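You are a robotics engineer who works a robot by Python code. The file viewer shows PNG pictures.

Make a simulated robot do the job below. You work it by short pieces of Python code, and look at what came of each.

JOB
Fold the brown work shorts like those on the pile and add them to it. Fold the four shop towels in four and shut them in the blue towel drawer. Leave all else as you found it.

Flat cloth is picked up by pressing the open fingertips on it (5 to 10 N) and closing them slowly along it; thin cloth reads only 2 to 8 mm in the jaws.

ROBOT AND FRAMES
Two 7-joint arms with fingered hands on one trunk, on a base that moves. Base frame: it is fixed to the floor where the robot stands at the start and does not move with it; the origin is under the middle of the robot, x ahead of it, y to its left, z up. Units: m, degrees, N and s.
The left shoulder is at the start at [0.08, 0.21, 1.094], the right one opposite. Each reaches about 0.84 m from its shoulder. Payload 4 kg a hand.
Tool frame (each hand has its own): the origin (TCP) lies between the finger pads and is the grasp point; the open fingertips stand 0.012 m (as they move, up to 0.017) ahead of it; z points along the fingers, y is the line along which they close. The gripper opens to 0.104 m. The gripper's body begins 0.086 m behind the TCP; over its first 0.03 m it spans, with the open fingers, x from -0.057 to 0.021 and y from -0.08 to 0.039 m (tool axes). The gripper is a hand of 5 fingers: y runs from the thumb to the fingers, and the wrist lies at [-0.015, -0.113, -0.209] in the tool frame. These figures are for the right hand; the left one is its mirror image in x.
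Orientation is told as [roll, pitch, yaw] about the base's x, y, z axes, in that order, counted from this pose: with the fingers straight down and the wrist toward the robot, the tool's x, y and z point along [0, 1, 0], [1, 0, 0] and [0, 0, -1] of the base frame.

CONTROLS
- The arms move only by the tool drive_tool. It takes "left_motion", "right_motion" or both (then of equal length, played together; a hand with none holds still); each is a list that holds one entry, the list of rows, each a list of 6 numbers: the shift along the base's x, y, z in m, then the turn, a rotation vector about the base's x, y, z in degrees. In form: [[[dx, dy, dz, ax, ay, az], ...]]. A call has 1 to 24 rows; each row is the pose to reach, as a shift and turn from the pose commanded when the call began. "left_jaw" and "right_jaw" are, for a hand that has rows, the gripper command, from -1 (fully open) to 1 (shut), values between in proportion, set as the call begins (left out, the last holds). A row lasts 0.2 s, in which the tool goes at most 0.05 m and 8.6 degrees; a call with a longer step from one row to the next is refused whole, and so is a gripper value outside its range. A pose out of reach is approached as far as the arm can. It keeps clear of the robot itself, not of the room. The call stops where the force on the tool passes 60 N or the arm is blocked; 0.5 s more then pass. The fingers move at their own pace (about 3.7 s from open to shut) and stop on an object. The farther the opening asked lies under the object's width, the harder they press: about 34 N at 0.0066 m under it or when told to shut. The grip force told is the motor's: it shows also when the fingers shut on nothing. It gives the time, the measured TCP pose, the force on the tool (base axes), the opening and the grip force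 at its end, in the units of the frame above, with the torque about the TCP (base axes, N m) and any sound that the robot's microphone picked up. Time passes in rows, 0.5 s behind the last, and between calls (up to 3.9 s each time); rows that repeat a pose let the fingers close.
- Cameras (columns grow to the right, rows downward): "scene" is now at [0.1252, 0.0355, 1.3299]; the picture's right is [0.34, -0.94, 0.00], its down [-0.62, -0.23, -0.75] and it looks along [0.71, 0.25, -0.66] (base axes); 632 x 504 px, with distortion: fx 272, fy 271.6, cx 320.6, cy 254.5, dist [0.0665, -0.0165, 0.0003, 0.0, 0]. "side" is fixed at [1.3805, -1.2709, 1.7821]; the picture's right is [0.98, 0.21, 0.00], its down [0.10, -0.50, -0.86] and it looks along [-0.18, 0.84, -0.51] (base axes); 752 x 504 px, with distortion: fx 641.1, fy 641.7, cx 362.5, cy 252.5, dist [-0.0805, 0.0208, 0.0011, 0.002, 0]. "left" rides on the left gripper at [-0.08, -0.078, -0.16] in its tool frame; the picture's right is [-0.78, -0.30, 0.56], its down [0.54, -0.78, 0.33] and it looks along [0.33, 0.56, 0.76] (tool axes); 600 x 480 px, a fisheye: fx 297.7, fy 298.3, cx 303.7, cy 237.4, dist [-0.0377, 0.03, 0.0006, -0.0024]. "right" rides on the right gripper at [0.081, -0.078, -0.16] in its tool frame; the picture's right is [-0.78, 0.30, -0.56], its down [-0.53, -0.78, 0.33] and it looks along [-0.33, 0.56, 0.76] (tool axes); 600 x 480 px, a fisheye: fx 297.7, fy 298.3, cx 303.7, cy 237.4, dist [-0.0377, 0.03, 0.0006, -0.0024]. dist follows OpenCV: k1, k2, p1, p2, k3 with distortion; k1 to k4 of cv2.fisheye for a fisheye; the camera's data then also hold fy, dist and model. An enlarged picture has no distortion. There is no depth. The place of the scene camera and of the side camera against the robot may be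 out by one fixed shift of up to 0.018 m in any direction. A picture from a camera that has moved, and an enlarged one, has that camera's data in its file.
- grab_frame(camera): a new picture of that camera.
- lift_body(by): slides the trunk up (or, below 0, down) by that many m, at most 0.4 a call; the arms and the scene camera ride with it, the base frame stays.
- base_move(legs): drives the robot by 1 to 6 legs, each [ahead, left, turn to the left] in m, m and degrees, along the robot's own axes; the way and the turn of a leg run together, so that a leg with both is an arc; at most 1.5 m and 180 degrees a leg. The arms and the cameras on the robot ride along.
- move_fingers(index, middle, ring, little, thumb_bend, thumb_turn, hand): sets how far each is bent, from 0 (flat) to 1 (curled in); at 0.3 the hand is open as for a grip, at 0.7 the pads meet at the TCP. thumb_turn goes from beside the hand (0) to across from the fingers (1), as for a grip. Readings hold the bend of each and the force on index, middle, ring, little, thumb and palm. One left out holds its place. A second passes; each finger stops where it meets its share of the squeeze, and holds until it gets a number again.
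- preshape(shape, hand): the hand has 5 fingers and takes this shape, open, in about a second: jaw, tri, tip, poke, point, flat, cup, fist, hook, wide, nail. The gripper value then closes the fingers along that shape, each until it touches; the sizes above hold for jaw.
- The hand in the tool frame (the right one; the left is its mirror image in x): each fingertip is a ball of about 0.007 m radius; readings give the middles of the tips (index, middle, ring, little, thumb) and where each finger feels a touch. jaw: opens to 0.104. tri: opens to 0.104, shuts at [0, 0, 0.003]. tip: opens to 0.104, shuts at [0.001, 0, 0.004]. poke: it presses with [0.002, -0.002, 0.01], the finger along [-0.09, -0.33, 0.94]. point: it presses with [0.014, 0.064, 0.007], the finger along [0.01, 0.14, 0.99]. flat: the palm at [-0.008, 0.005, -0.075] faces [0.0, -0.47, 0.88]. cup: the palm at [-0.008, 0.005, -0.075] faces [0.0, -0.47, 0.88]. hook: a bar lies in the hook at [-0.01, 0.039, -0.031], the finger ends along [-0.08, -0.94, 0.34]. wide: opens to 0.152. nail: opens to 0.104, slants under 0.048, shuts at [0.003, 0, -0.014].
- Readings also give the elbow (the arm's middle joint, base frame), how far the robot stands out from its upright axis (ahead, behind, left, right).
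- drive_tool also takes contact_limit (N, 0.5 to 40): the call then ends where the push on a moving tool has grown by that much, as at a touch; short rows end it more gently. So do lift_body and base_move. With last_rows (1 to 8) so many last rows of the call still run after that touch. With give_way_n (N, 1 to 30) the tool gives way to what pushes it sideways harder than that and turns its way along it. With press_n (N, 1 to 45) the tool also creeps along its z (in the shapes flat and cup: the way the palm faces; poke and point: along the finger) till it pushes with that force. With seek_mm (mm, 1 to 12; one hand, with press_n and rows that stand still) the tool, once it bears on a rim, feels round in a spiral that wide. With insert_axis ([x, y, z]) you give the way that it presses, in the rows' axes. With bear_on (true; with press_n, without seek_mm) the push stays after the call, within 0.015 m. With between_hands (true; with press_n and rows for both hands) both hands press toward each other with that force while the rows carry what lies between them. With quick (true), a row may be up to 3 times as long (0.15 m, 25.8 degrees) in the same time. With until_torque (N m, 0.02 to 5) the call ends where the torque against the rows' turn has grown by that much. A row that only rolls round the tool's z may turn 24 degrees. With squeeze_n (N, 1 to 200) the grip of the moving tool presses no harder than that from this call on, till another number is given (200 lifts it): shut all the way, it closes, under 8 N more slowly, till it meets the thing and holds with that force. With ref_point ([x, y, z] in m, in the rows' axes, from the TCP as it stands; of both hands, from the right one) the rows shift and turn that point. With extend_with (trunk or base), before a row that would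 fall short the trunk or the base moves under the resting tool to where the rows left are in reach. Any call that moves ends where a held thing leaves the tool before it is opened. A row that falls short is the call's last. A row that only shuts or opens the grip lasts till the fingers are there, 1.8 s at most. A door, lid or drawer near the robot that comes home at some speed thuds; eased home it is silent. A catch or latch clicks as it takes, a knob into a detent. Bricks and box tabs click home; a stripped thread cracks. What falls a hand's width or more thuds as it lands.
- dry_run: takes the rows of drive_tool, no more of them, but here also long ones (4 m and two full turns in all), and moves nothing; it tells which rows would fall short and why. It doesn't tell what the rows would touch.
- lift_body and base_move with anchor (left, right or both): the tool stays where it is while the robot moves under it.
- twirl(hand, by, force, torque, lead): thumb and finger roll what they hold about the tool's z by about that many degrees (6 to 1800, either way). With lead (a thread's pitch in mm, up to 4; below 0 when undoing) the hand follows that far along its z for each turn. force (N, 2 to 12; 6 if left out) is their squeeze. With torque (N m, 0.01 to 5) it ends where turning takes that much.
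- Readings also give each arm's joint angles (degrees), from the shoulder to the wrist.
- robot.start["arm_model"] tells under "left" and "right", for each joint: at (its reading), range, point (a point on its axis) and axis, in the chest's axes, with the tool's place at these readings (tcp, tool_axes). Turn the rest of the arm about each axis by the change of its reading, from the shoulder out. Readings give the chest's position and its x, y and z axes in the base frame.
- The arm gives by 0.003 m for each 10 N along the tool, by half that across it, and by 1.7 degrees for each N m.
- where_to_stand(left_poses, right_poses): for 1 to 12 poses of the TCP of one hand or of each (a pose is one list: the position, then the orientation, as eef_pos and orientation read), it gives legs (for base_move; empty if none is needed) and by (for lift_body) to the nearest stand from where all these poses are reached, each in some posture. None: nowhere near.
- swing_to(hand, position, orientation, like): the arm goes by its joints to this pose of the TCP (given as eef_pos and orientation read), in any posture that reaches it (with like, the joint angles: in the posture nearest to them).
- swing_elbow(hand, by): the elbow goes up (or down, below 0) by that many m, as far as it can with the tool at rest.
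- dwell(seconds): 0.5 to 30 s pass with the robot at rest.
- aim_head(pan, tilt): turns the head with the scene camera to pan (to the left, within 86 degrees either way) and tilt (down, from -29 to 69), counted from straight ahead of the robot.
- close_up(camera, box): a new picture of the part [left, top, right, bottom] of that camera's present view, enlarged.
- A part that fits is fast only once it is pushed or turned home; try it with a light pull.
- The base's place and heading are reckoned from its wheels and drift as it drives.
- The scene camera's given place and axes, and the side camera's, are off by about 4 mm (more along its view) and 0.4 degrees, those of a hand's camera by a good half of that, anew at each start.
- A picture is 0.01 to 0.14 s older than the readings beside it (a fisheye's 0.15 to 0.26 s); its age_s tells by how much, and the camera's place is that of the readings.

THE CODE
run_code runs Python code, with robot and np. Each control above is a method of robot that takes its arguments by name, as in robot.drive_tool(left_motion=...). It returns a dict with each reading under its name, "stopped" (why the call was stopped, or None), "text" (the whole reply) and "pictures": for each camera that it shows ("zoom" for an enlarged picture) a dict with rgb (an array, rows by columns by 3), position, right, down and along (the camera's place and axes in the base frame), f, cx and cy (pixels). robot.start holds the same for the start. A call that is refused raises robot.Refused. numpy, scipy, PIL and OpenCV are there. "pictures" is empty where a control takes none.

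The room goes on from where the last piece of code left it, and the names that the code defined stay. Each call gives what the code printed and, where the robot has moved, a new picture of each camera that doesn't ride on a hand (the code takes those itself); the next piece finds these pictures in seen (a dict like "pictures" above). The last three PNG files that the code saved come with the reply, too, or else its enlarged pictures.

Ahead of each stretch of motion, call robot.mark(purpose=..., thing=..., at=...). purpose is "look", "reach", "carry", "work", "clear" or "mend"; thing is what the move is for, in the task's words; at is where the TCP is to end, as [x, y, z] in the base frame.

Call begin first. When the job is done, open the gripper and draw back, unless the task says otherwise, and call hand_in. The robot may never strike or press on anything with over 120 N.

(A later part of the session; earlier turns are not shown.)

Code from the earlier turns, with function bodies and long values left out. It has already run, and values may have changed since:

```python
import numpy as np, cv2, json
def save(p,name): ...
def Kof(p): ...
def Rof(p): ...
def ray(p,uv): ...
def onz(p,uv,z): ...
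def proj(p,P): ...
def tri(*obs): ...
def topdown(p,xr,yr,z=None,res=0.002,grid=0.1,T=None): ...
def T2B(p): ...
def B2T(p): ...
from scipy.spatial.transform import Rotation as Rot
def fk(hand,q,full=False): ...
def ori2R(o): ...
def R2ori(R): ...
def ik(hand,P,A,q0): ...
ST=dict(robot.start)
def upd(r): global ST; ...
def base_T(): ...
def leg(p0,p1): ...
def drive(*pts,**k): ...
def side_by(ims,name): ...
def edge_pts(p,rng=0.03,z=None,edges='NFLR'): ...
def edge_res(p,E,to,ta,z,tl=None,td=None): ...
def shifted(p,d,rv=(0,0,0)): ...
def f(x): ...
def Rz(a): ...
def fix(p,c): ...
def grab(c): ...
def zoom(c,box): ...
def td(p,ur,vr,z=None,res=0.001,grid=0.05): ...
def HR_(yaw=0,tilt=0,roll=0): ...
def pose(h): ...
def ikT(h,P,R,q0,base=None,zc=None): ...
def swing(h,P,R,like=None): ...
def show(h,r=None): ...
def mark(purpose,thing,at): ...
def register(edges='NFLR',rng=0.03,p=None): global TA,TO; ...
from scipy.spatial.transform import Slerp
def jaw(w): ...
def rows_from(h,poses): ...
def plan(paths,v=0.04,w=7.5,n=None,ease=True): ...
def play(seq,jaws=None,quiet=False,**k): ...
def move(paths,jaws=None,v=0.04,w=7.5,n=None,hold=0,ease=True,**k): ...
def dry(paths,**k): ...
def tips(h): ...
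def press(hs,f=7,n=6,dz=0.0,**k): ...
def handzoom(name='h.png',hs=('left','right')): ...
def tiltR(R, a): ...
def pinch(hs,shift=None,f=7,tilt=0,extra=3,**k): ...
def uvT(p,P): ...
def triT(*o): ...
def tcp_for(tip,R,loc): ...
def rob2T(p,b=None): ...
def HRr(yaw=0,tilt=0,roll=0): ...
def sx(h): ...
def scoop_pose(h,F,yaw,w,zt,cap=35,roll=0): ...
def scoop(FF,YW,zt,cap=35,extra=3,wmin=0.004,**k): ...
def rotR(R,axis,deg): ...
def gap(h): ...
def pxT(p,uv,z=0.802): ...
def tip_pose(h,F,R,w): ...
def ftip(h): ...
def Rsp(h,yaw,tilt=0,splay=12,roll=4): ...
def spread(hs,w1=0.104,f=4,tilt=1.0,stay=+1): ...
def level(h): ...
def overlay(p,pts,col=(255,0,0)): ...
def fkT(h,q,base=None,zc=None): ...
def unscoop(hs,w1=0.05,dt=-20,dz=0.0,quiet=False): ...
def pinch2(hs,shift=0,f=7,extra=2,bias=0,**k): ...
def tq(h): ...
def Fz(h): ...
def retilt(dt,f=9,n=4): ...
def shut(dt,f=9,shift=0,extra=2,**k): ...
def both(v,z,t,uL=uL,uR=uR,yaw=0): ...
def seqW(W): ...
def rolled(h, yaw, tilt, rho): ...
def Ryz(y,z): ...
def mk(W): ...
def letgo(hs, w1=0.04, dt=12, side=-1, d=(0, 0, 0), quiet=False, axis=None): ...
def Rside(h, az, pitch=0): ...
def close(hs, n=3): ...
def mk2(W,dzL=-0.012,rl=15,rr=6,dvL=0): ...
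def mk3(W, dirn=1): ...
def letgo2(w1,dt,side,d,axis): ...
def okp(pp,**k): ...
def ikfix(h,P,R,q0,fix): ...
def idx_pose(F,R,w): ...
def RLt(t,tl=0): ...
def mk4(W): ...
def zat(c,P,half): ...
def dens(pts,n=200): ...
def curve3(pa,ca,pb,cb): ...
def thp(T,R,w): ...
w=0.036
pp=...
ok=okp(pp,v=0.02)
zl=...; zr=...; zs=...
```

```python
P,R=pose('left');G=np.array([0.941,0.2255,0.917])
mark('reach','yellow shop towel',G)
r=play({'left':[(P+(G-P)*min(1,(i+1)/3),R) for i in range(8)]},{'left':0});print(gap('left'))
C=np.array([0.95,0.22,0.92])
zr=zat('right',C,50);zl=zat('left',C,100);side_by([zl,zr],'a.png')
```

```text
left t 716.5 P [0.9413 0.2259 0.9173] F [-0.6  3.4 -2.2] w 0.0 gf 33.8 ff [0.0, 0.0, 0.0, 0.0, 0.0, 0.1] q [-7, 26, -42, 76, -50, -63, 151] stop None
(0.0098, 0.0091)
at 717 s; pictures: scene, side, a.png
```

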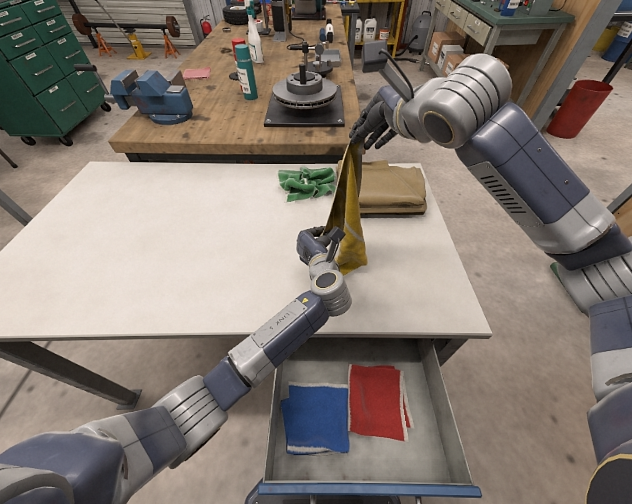

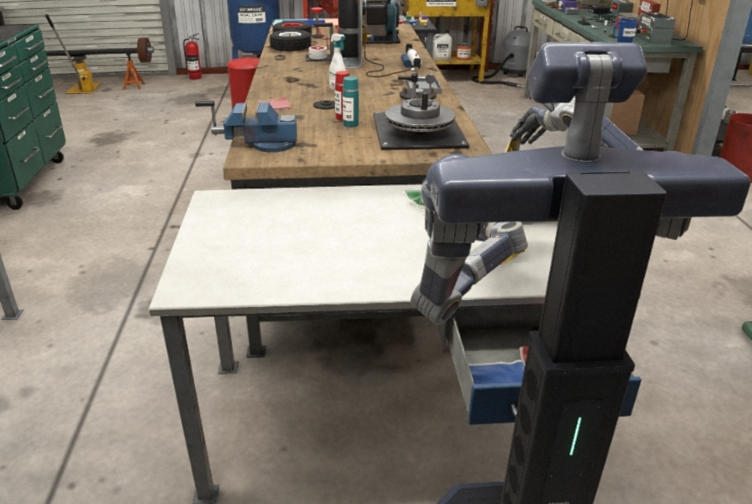

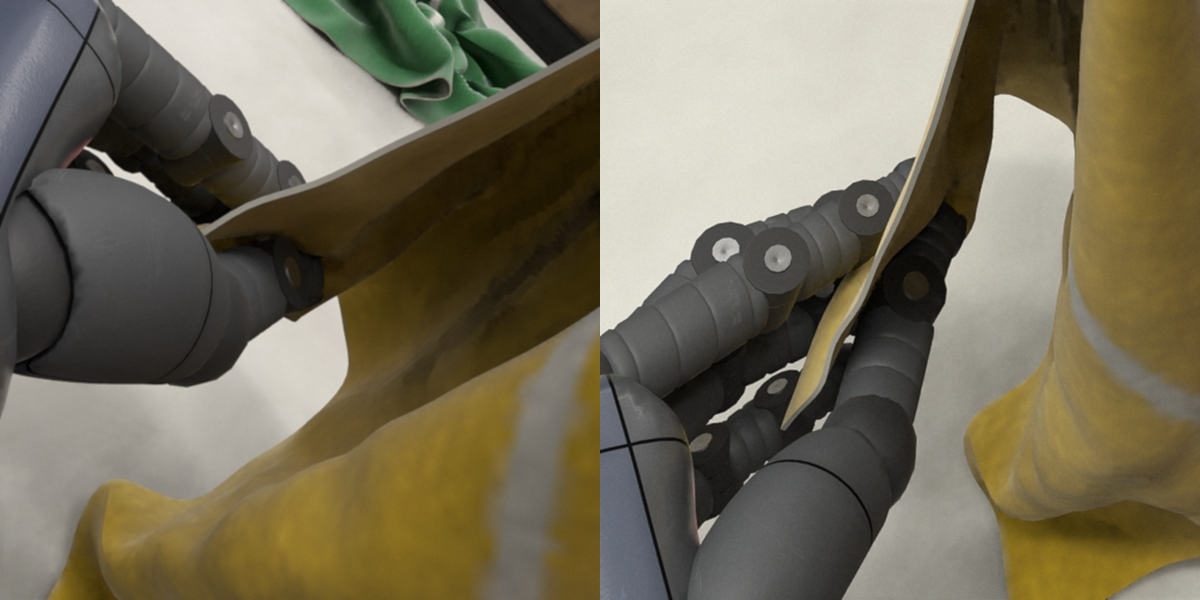

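```python
Pl,Rl0=pose('left');Pr,Rr0=pose('right')
Rl1=rolled('left',0,5,1);Rr1=rolled('right',0,5,6)
Sl=Slerp([0,1],Rot.from_matrix([Rl0,Rl1]));Sr=Slerp([0,1],Rot.from_matrix([Rr0,Rr1]))
c0=(Pl+Pr)/2;c1=np.array([0.93,0.235,1.10]);th0=np.arctan2(Pr[0]-Pl[0],Pr[2]-Pl[2]);th1=np.radians(86)
pp={'left':[],'right':[]}
for a in (0.25,0.5,0.75,1):
    th=th0+(th1-th0)*a;c=c0+(c1-c0)*a;L=0.245 if a<1 else 0.25;d=np.array([np.sin(th),0,np.cos(th)])*L/2
    pp['left'].append((c-d,Sl(a).as_matrix()));pp['right'].append((c+d,Sr(a).as_matrix()))
ok=okp(pp,v=0.035);print(ok,pp['left'][-1][0],pp['right'][-1][0])
if ok[0]:
    mark('work','yellow shop towel',pp['left'][-1][0])
    r=move(pp,v=0.035)
```

```text
(True, 'every row is in reach') [0.8053 0.235  1.0913] [1.0547 0.235  1.1087]
left t 720.1 P [0.8055 0.2349 1.0913] F [1.5 0.5 0.1] w 0.0 gf 33.9 ff [0.0, 0.1, 0.1, 0.0, 0.0, 0.1] q [17, 69, -42, 81, 28, -94, 32] stop None
right t 720.1 P [1.0539 0.2351 1.1089] F [-1.6  0.2  0.6] w 0.0 gf 34.0 ff [0.0, 0.1, 0.0, 0.0, 0.0, 0.0] q [30, 85, -64, 81, 54, -81, 45] stop None
at 721 s; pictures: scene, side
```

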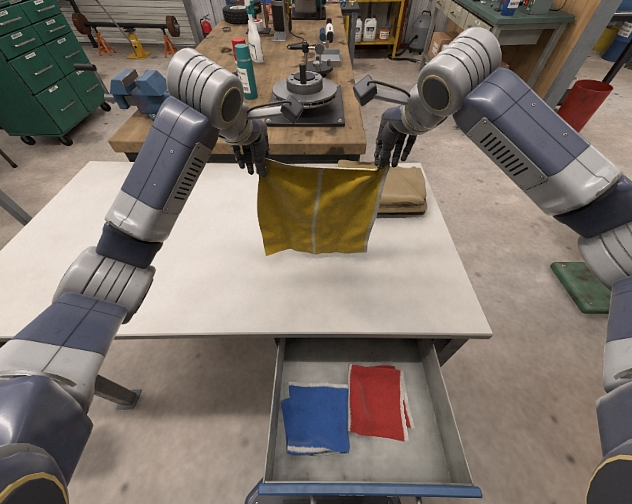

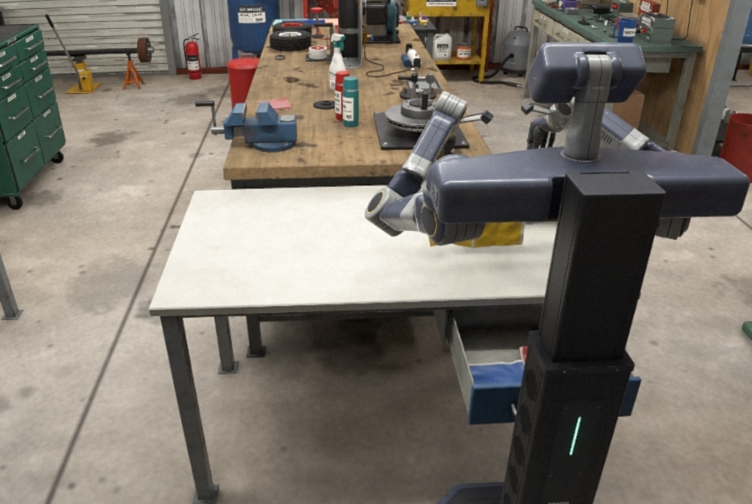

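```python
C=np.array([0.93,0.235,0.98])
zs=zat('scene',C,95);zr=grab('right');zl=grab('left')
side_by([zl,zr],'a.png');side_by([zs],'b.png')
```

```text
at 723 s; pictures: a.png, b.png
```

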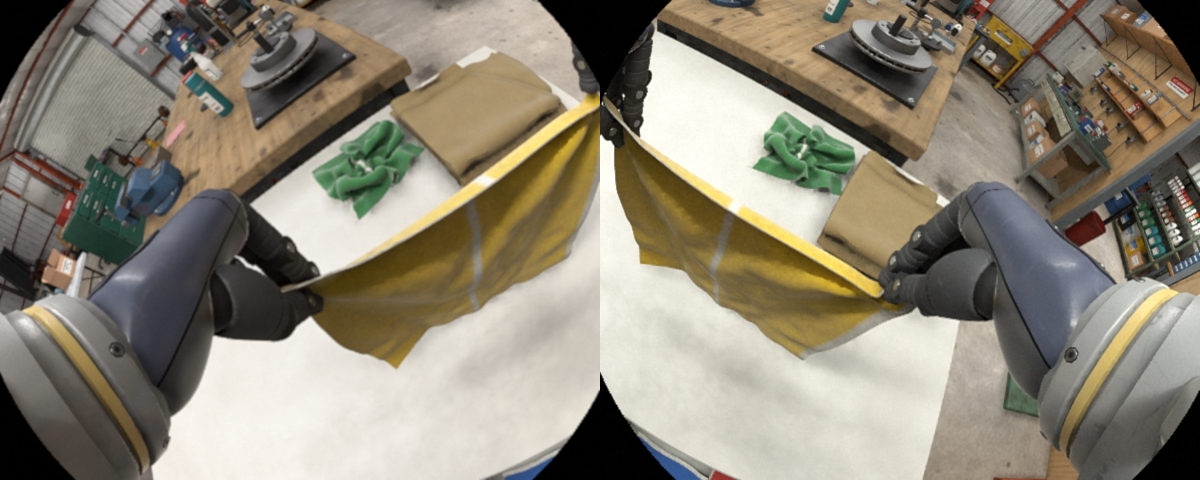

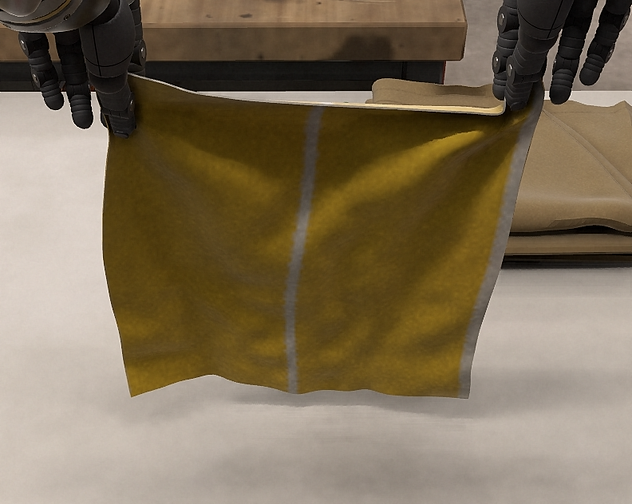

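```python
print('BL',triT((zs,(131,397)),(zl,(396,368)),(zr,(40,263))))
print('BR',triT((zs,(469,398)),(zl,(569,257)),(zr,(204,358))))
print('BM',triT((zs,(294,393)),(zl,(478,308)),(zr,(118,305))))
print('TM',triT((zs,(318,105)),(zl,(486,178)),(zr,(136,203))))
print('TL',triT((zs,(130,72)),(zr,(5,92))))
for n in ['W','W0','W1','W2','W3','uL_','uR_']:
    if n in globals(): print(n,globals()[n])
```

```text
BL (array([0.7752, 0.2052, 0.8475]), array([0.0005, 0.0013, 0.0013]))
BR (array([1.0572, 0.214 , 0.8361]), array([0.0007, 0.0039, 0.0045]))
BM (array([0.9092, 0.227 , 0.8265]), array([0.0002, 0.0009, 0.0009]))
TM (array([0.933 , 0.2313, 1.1043]), array([0.0025, 0.0026, 0.0025]))
TL (array([0.8168, 0.2224, 1.1376]), array([0.0041, 0.0041]))
W [(-0.17, 0.9, 0, 44, 12, 0), (-0.232, 0.8, -4, 43, 11, 0), (-0.232, 0.772, -6, 43, 11, 0)]
W0 [(-0.06, 1.04, 4), (-0.045, 0.95, 8)]
W1 [(-0.08, 0.928, 10), (-0.15, 0.865, 10), (-0.212, 0.805, 8), (-0.243, 0.78, 4)]
W2 [(-0.2, 0.797, 0), (-0.145, 0.785, -5), (-0.1, 0.742, -9), (-0.082, 0.682, -10)]
uL_ 1.012
uR_ 1.122
at 723 s; pictures: none, as the robot has not moved
```

```python
uL_,uR_=0.806,1.054
def mk5(W): return {'left':[((uL_,v_+dv,z+dz),rolled('left',0,t,2)) for v_,z,t,dv,dz in W],'right':[((uR_,v_,z),rolled('right',0,t,5)) for v_,z,t,dv,dz in W]}
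W=[(0.232,1.078,7,0,-0.027),(0.175,1.025,10,0.004,-0.027),(0.09,0.965,10,0.008,-0.026),(0.005,0.928,6,0.008,-0.026)]
pp=mk5(W);ok=okp(pp,v=0.025);print(ok)
if ok[0]:
    mark('work','yellow shop towel',pp['right'][-1][0])
    r=move(pp,v=0.025)
    C=np.array([0.93,0.12,0.82])
    zs=zat('scene',C,95);save(zs,'b.png');td(zs,(0.72,1.14),(-0.02,0.30),z=0.803,res=0.0006).save('a.png')
```

```text
(True, 'every row is in reach')
left t 725.8 P [0.8058 0.014  0.9019] F [ 0.6  1.1 -0.4] w 0.0 gf 34.2 ff [0.0, 0.1, 0.1, 0.0, 0.0, 0.0] q [60, -8, -74, 126, -14, -81, 8] stop None
right t 725.8 P [1.0539 0.0043 0.9277] F [-1.8  0.7 -0.3] w 0.0 gf 34.0 ff [0.1, 0.0, 0.0, 0.0, 0.0, 0.1] q [61, 54, -104, 131, 16, -83, 70] stop None
at 726 s; pictures: scene, side, b.png, a.png
```

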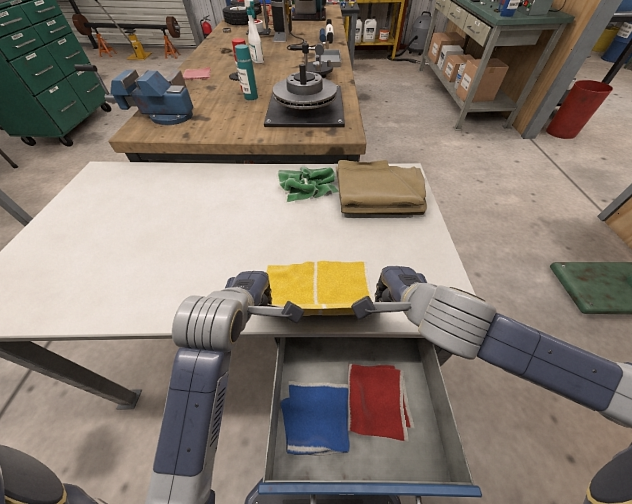

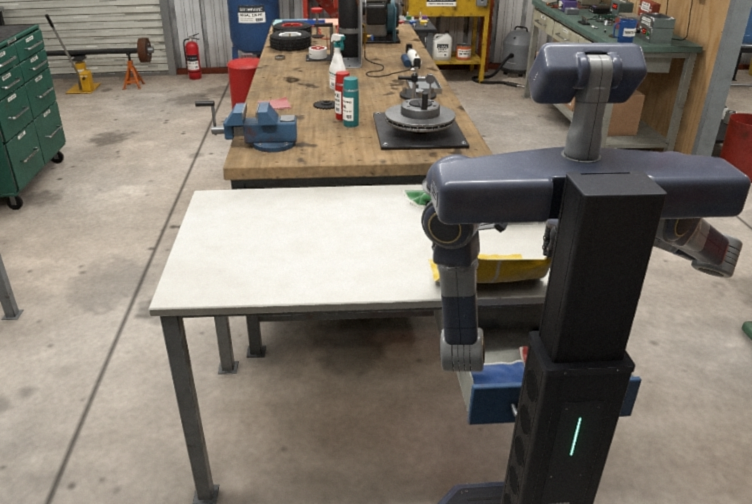

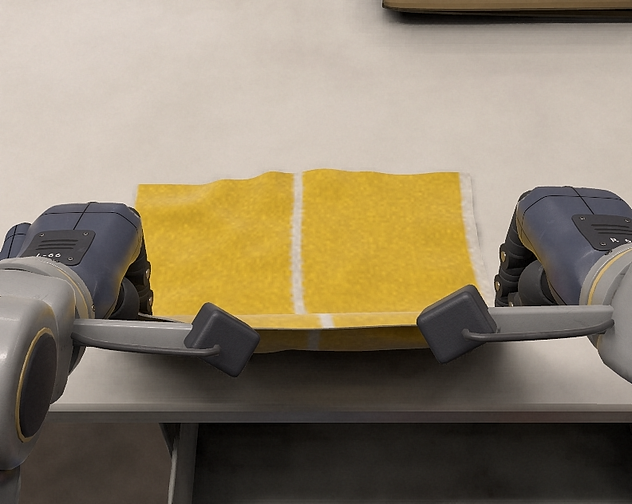

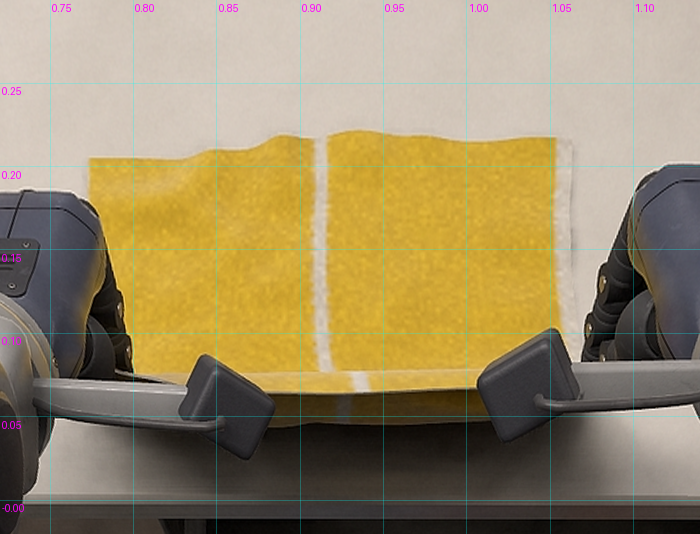

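```python
TR=[(1.046,0.06,0.935,0),(1.039,0.12,0.915,-6),(1.035,0.170,0.868,-11),(1.034,0.192,0.821,-13)]
TLf=[(0.798,0.055,0.908,0),(0.791,0.10,0.893,-6),(0.786,0.138,0.858,-11),(0.785,0.154,0.820,-13)]
pp={'left':[((u,v,z),rolled('left',0,t,2)) for u,v,z,t in TLf],'right':[((u,v,z),rolled('right',0,t,4)) for u,v,z,t in TR]}
ok=okp(pp,v=0.022);print(ok)
if ok[0]:
    mark('work','yellow shop towel',pp['right'][-1][0])
    r=move(pp,v=0.022)
    C=np.array([0.92,0.14,0.81])
    zs=zat('scene',C,85);save(zs,'b.png');td(zs,(0.72,1.14),(-0.02,0.30),z=0.806,res=0.0006).save('a.png')
    zl=grab('left');zr=grab('right');side_by([zl,zr],'c.png')
```

```text
(True, 'every row is in reach')
left t 729.0 P [0.7854 0.1535 0.8204] F [-0.6  1.3  0.6] w 0.0 gf 34.0 ff [0.0, 0.1, 0.1, 0.0, 0.0, 0.0] q [29, 40, -56, 79, 23, -79, 28] stop None
right t 729.0 P [1.0333 0.1921 0.8216] F [-3.  -1.8  1.7] w 0.0 gf 33.8 ff [0.0, 0.0, 0.0, 0.0, 0.0, 0.0] q [25, 60, -81, 67, 45, -66, 45] stop None
at 729 s; pictures: scene, side, b.png, a.png, c.png
```

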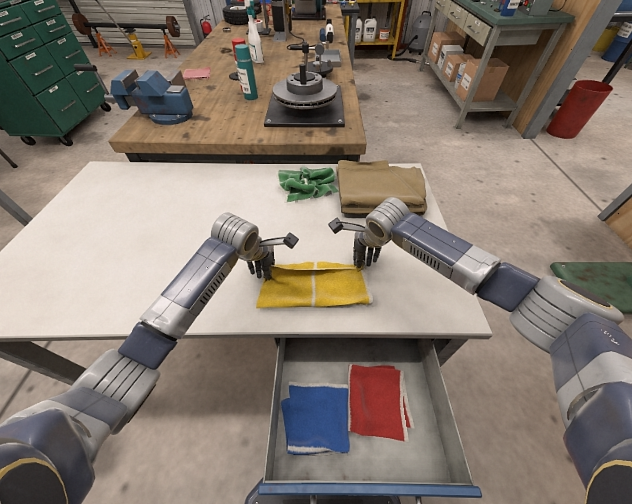

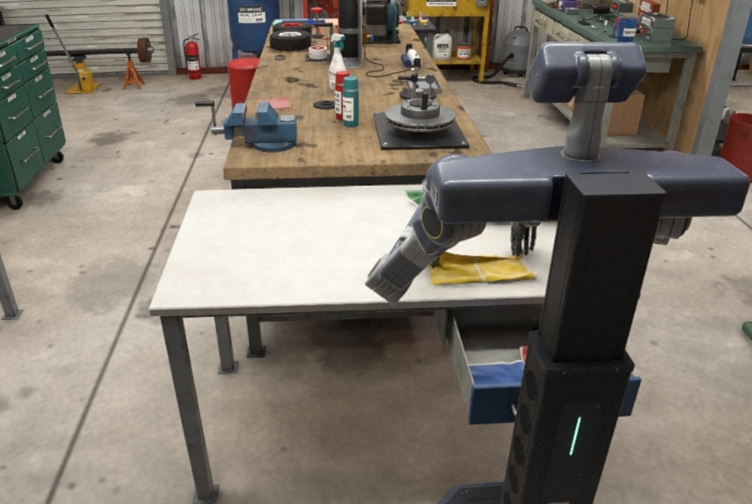

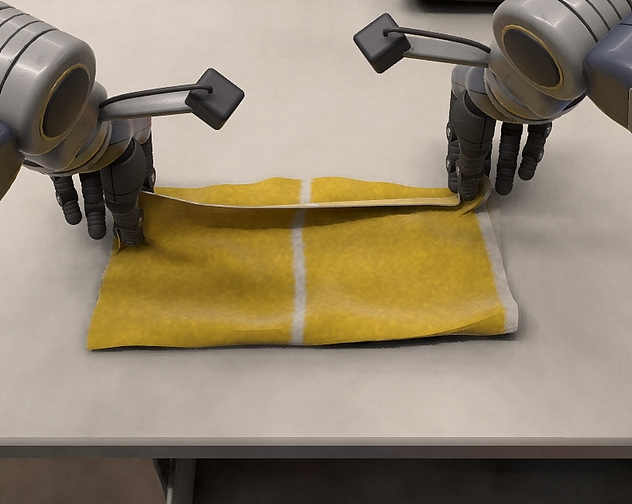

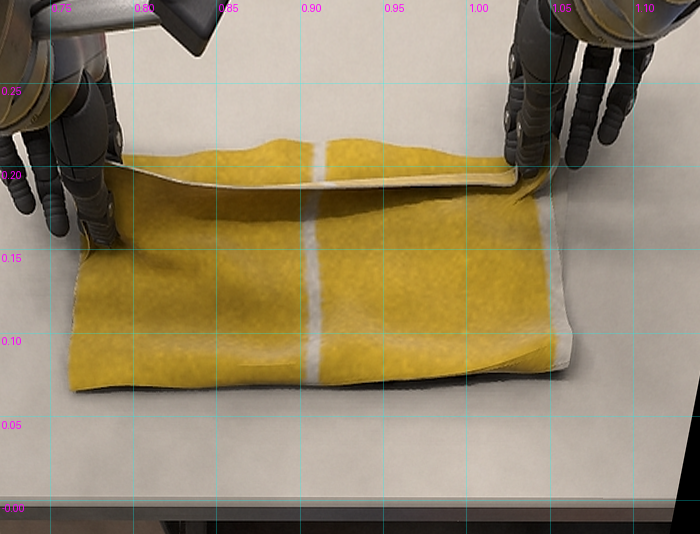

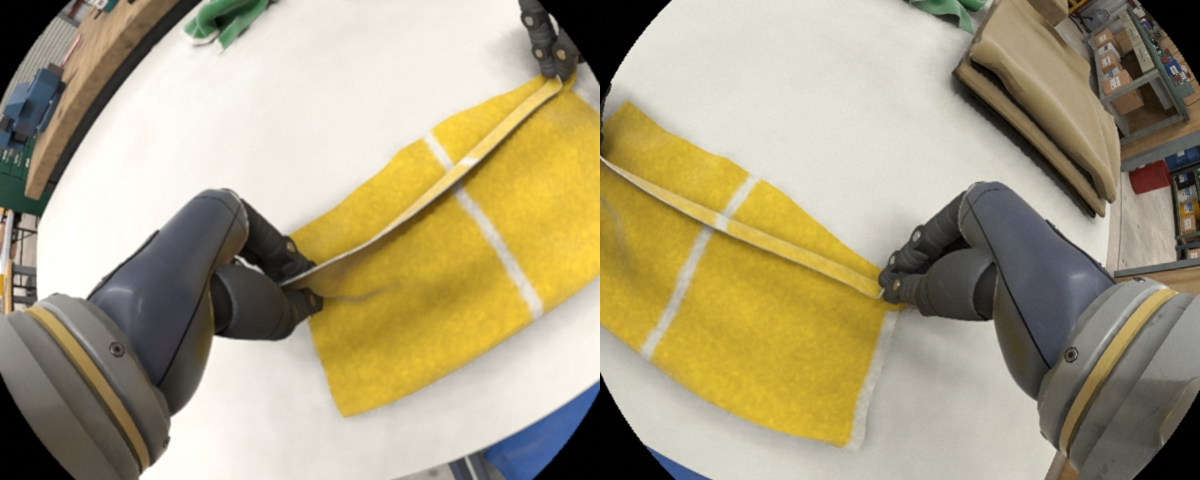

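```python
mark('clear','yellow shop towel',pose('right')[0]+[0,0.03,0.005])
r=letgo(['left','right'],0.04,14,-1,d={'left':(0,0.022,0.008),'right':(0,0.012,0.004)},axis=(1,0,0))
zs=zat('scene',C,85);save(zs,'b.png');td(zs,(0.72,1.14),(-0.02,0.30),z=0.806,res=0.0006).save('a.png')
zl=grab('left');zr=grab('right');side_by([zl,zr],'c.png');print(tips('left')[[0,4]],tips('right')[[0,4]])
```

```text
left t 731.2 P [0.7845 0.1939 0.8301] F [ 0.1  0.8 -0.5] w 0.0413 gf 0.1 ff [0.0, 0.0, 0.1, 0.1, 0.0, 0.0] q [31, 38, -59, 81, 15, -66, 31] stop None
right t 731.2 P [1.0338 0.223  0.8273] F [-0.5 -1.2 -1.9] w 0.0408 gf 0.0 ff [0.0, 0.0, 0.0, 0.1, 0.0, 0.0] q [28, 58, -84, 71, 30, -56, 53] stop None
[[0.7912 0.2214 0.8263]
 [0.7847 0.1667 0.8269]] [[1.0284 0.2494 0.8244]
 [1.0328 0.1947 0.8234]]
at 731 s; pictures: scene, side, b.png, a.png, c.png
```

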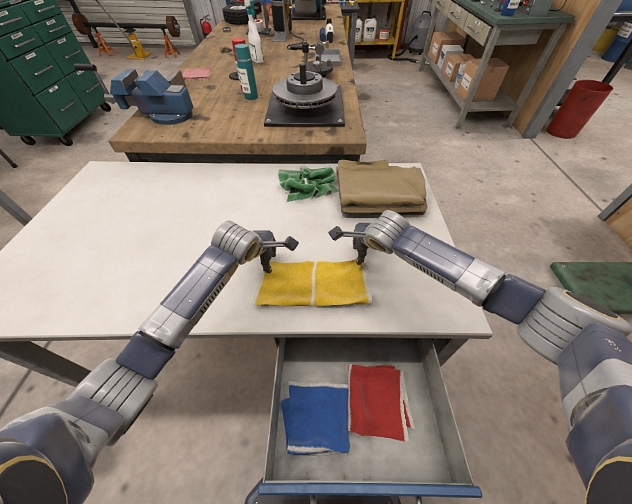

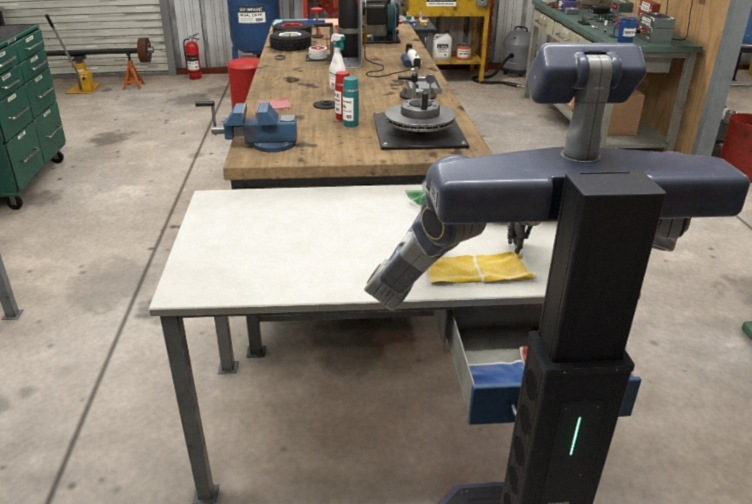

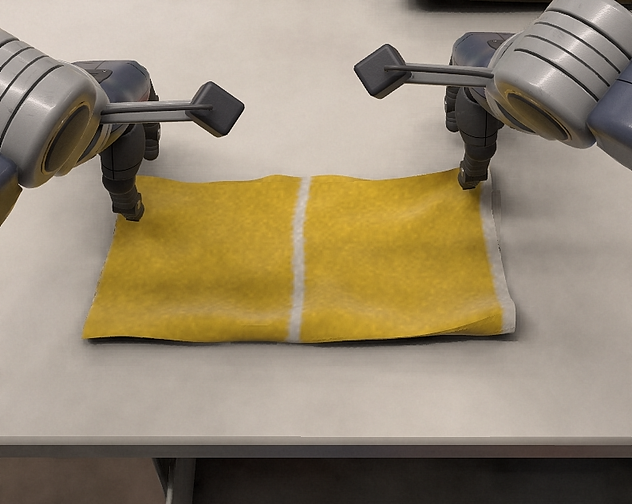

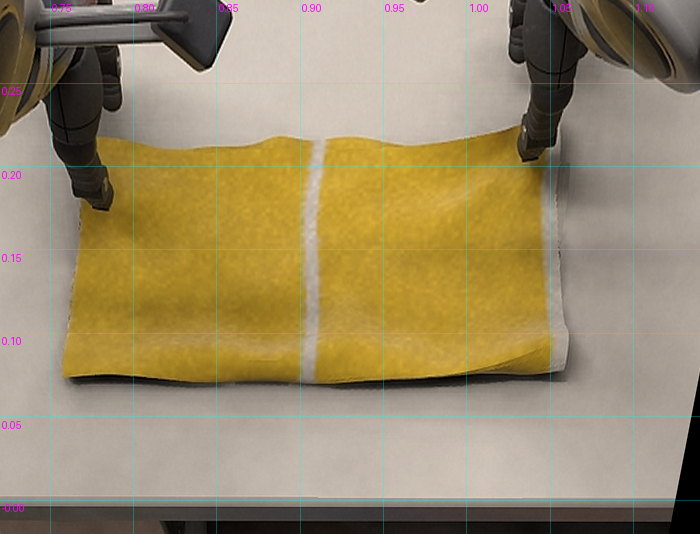

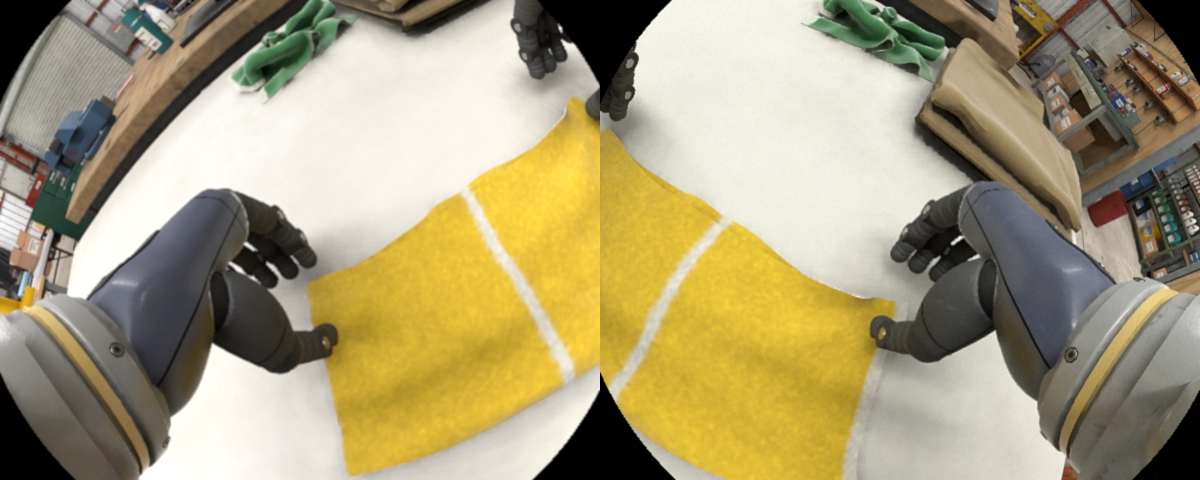

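```python
GL=np.array([0.909,0.091,0.819]);GR=np.array([0.915,0.194,0.819])
RL=HR_(-90,0.7);RR=HR_(90,0.7)
pp={'left':[((0.79,0.185,0.86),HR_(-15,10)),((0.85,0.12,0.875),HR_(-65,3)),((0.902,0.091,0.852),RL),(GL,RL)],
    'right':[((1.03,0.225,0.858),HR_(15,10)),((0.975,0.205,0.875),HR_(65,3)),((0.922,0.194,0.852),RR),(GR,RR)]}
ok=okp(pp,v=0.03);print(ok)
if ok[0]:
    mark('reach','yellow shop towel',GL)
    r=move(pp,{'left':0.072,'right':0.072},v=0.03)
    print(tips('left'));print(tips('right'))
    zs=zat('scene',C,85);save(zs,'b.png')
```

```text
(True, 'every row is in reach')
left t 734.7 P [0.9088 0.0915 0.8186] F [-1.8  1.   0.4] w 0.0702 gf 0.1 ff [0.0, 0.0, 0.1, 0.0, 0.1, 0.0] q [26, 48, -70, 70, 76, -70, -60] stop None
right t 734.7 P [0.9147 0.1948 0.8191] F [-0.9 -1.8  0.2] w 0.0705 gf 0.0 ff [0.1, 0.0, 0.0, 0.1, 0.1, 0.0] q [4, 67, -76, 31, 104, -64, -77] stop None
[[0.9517 0.0851 0.8153]
 [0.9511 0.1024 0.8148]
 [0.9519 0.1194 0.8194]
 [0.9528 0.1335 0.8322]
 [0.8641 0.0919 0.8145]]
[[0.8715 0.1885 0.8155]
 [0.8716 0.206  0.8157]
 [0.8713 0.222  0.8196]
 [0.87   0.2381 0.8326]
 [0.9584 0.1949 0.816 ]]
at 735 s; pictures: scene, side, b.png
```

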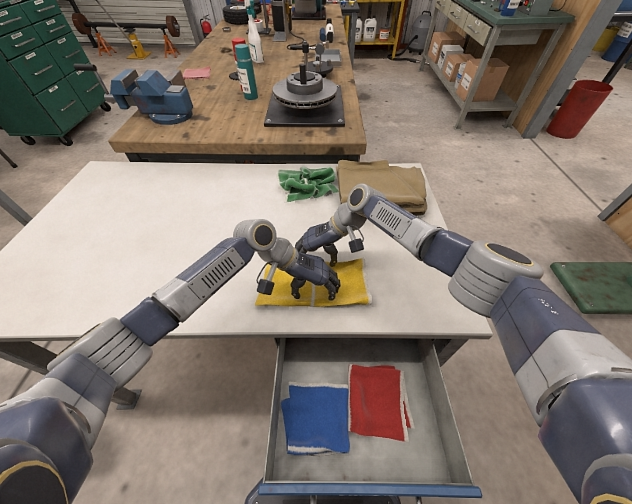

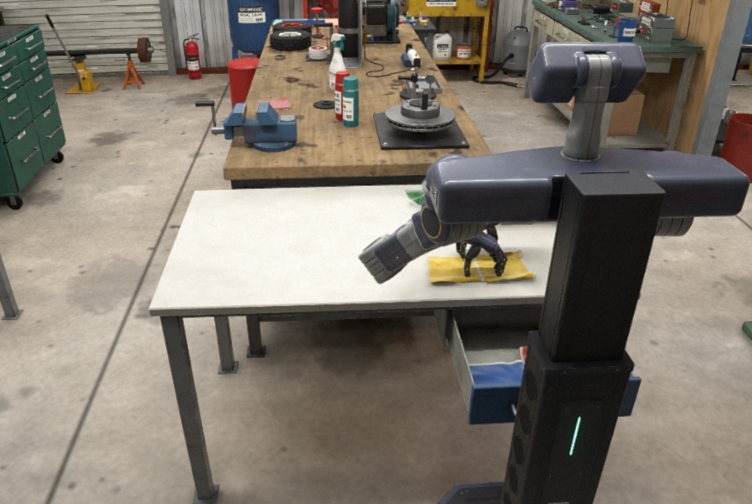

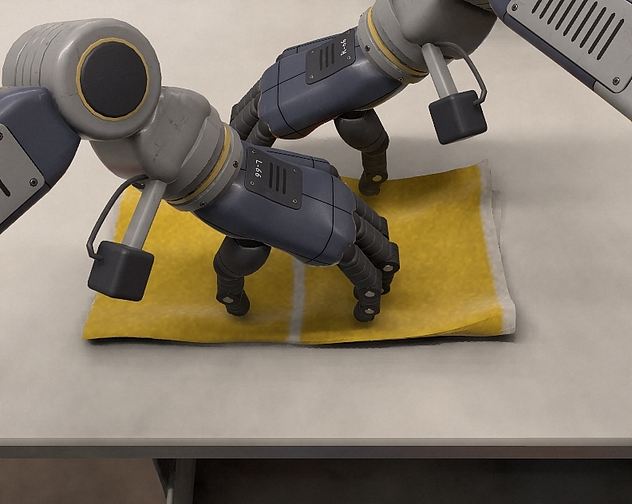

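```python
mark('work','yellow shop towel',GL)
r=press(['left','right'],9,n=6,dz=-0.004)
print({h:(tq(h),Fz(h)) for h in ('left','right')})
print(tips('left')[[0,1,4]]);print(tips('right')[[0,1,4]])
```

```text
left t 736.4 P [0.9088 0.0916 0.8126] F [-0.9  0.7  8.5] w 0.0725 gf 0.1 ff [0.0, 0.0, 0.1, 0.1, 0.2, 0.0] q [26, 48, -70, 69, 76, -69, -60] stop None
right t 736.4 P [0.914  0.1949 0.813 ] F [-0.7 -1.1 10. ] w 0.0754 gf 1.2 ff [0.1, 0.0, 0.1, 0.0, 0.0, 0.1] q [3, 66, -75, 28, 104, -63, -78] stop None
{'left': (0.026237516598315348, 8.5), 'right': (0.33170186347516767, 10.0)}
[[0.9518 0.0853 0.809 ]
 [0.9511 0.1026 0.8087]
 [0.8642 0.0919 0.8087]]
[[0.8714 0.1872 0.8099]
 [0.8709 0.2061 0.8095]
 [0.9581 0.1941 0.8095]]
at 736 s; pictures: scene, side
```

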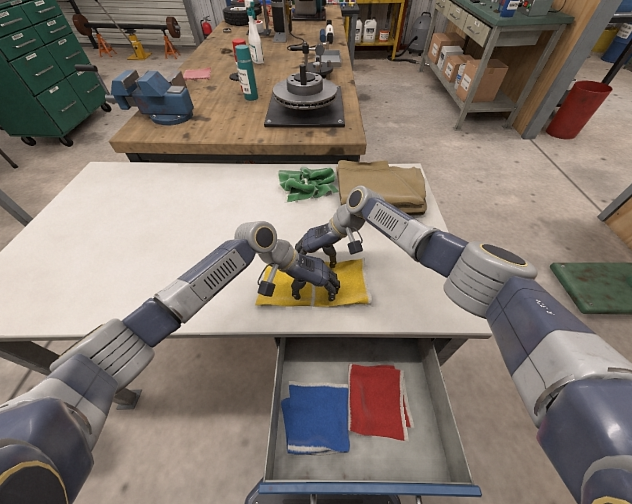

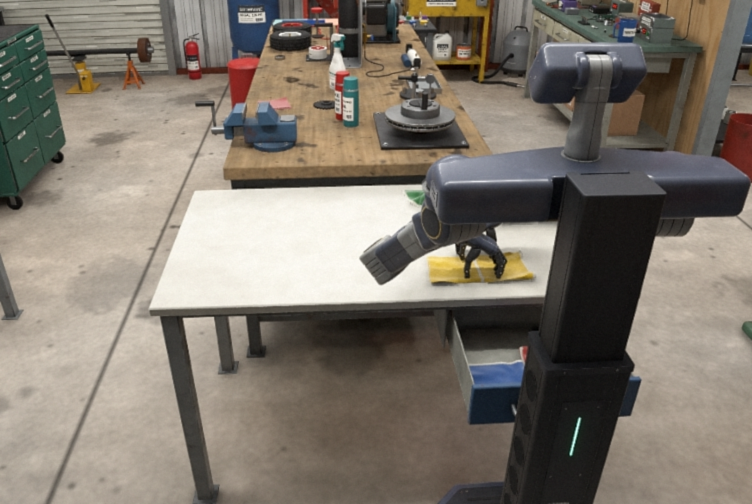

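```python
r=shut({'left':0,'right':-1.0},9)
zs=zat('scene',C,85);save(zs,'b.png');zl=zat('left',pose('left')[0],130);zr=zat('right',pose('right')[0],130);side_by([zl,zr],'a.png')
```

```text
left t 740.2 P [0.9088 0.0919 0.8125] F [-1.1  1.1  6.4] w 0.0 gf 33.1 ff [0.0, 0.0, 0.0, 0.0, 0.0, 0.0] q [26, 48, -70, 69, 76, -69, -61] stop None
right t 740.2 P [0.9137 0.1951 0.8142] F [-0.7 -1.   8.8] w 0.0023 gf 33.3 ff [0.1, 0.1, 0.1, 0.1, 0.0, 0.1] q [3, 66, -75, 29, 104, -63, -78] stop None
{'left': (0.0151, 0.0163), 'right': (0.0087, -0.0065)}
at 740 s; pictures: scene, side, b.png, a.png
```

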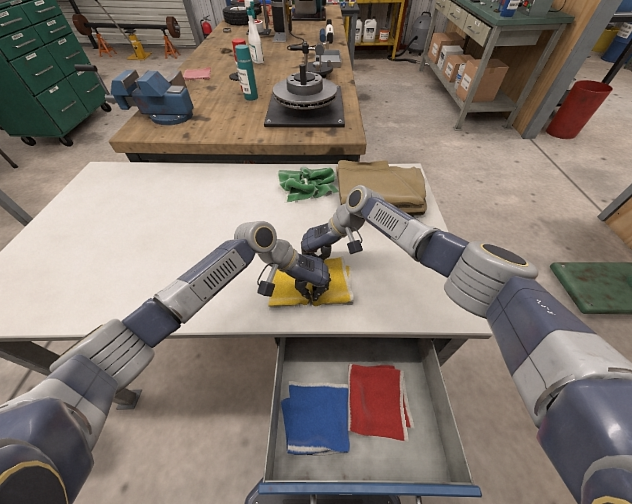

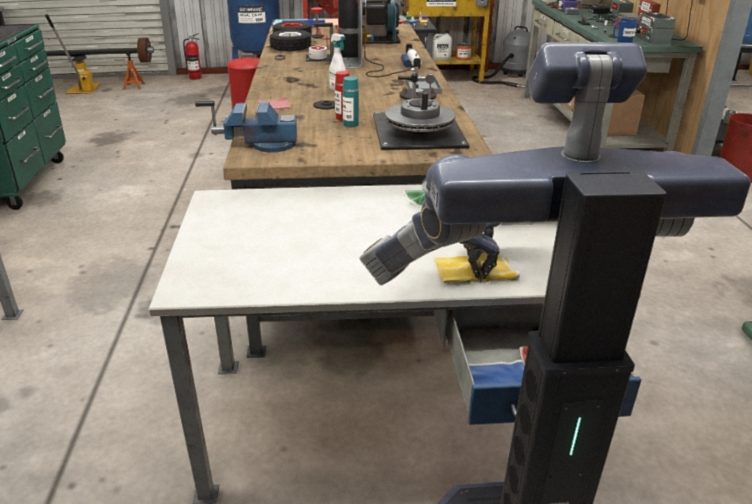

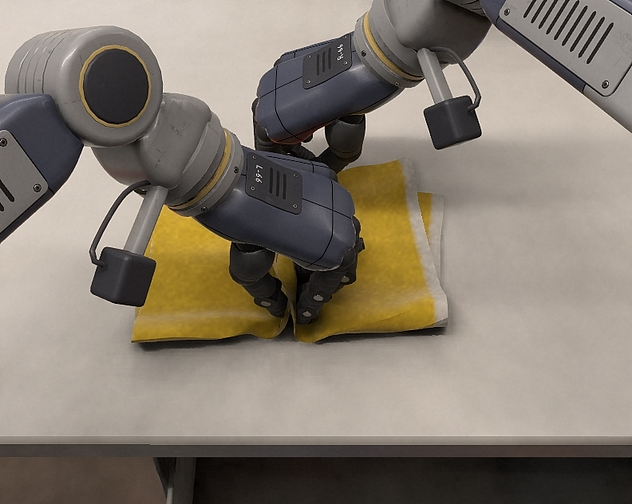

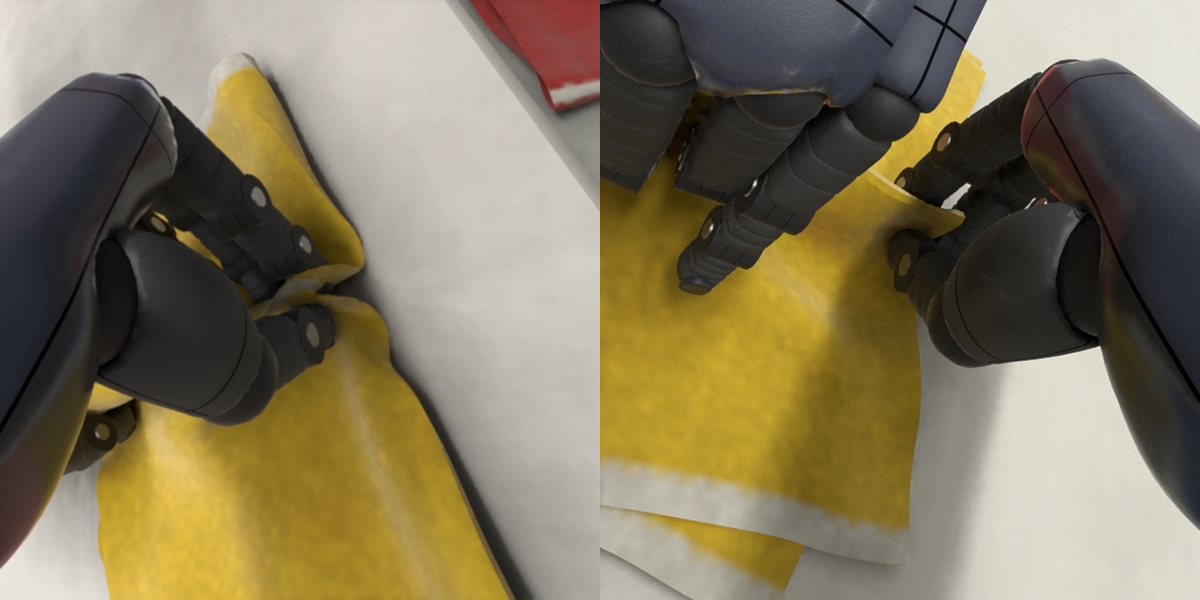

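```python
td(zs,(0.76,1.08),(0.03,0.28),z=0.805,res=0.0005).save('a.png')
zd=zat('side',C,50);pr=grab('right');pl=grab('left');side_by([pl,pr],'b.png');save(zd,'c.png')
print(tips('right'));print(tips('left'));print([ (k,ST[k]) for k in ST if 'bend' in k or 'touch' in k])
```

```text
[[0.8989 0.187  0.8093]
 [0.9142 0.2046 0.8142]
 [0.9116 0.2227 0.815 ]
 [0.9103 0.2384 0.8256]
 [0.9077 0.1933 0.8174]]
[[0.9076 0.0863 0.8098]
 [0.9089 0.1018 0.809 ]
 [0.9091 0.1204 0.8127]
 [0.9497 0.1348 0.8255]
 [0.8925 0.0933 0.8102]]
[('left_bend', [0.71, 0.72, 0.71, 0.45, 0.63, 1.0]), ('right_bend', [0.62, 0.73, 0.71, 0.71, 0.72, 1.0]), ('right_touch', [None, None, None, None, [0.0037, -0.041, 0.0111]]), ('left_touch', [None, None, None, None, [-0.0043, -0.0443, 0.0109]])]
at 740 s; pictures: a.png, b.png, c.png
```

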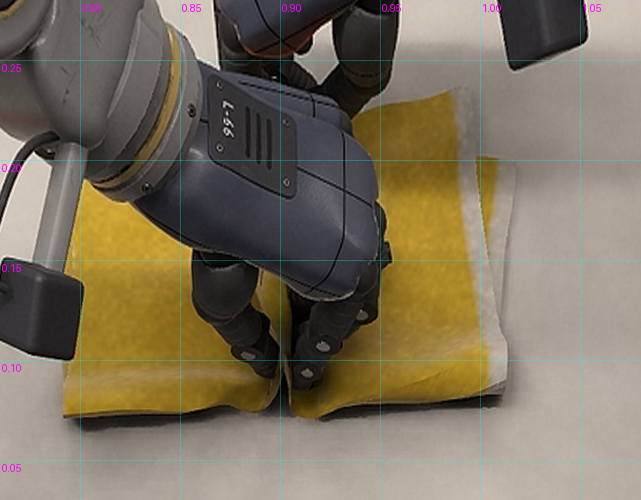

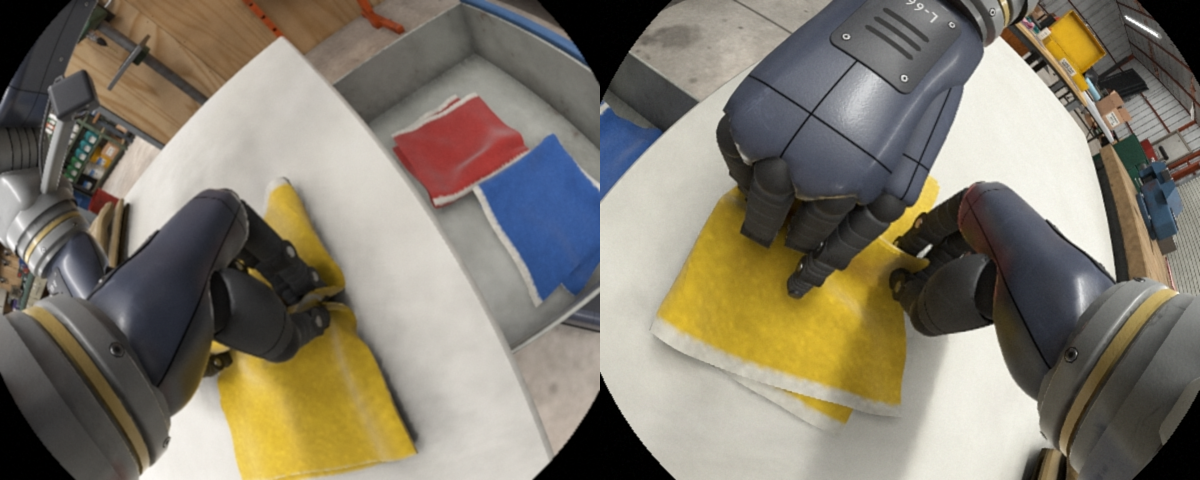

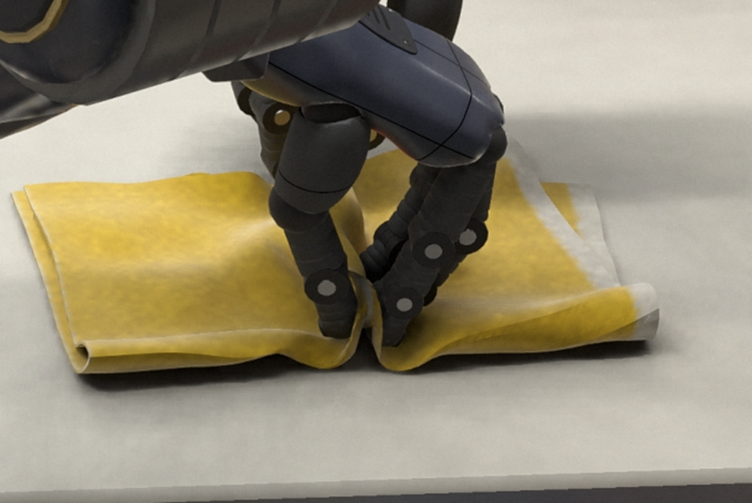

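```python
Pl,Rl=pose('left');Pr,Rr=pose('right')
pp={'left':[(Pl+[0,0,0.06],HR_(-90,0)),(np.array([0.905,0.075,0.965]),HR_(-90,0))],'right':[(Pr+[0,0,0.06],HR_(90,0)),(np.array([0.907,0.179,0.963]),HR_(90,0))]}
ok=okp(pp,v=0.025);print(ok)
if ok[0]:
    mark('carry','yellow shop towel',pp['left'][-1][0])
    r=move(pp,v=0.025)
    C=np.array([0.905,0.125,0.89])
    zs=zat('scene',C,70);zd=zat('side',C,60);side_by([zs,zd],'b.png');pl=zat('left',C,140);pr=zat('right',C,140);side_by([pl,pr],'a.png')
```

```text
(True, 'every row is in reach')
left t 743.0 P [0.9056 0.0746 0.9617] F [-1.3  1.6 -0.1] w 0.0 gf 33.9 ff [0.0, 0.0, 0.0, 0.0, 0.0, 0.0] q [27, 60, -63, 86, 81, -84, -42] stop None
right t 743.0 P [0.9081 0.1781 0.9573] F [-0.2 -0.9  0.1] w 0.0 gf 33.7 ff [0.0, 0.0, 0.1, 0.0, 0.0, 0.0] q [11, 78, -75, 51, 101, -72, -57] stop None
at 745 s; pictures: scene, side, b.png, a.png
```

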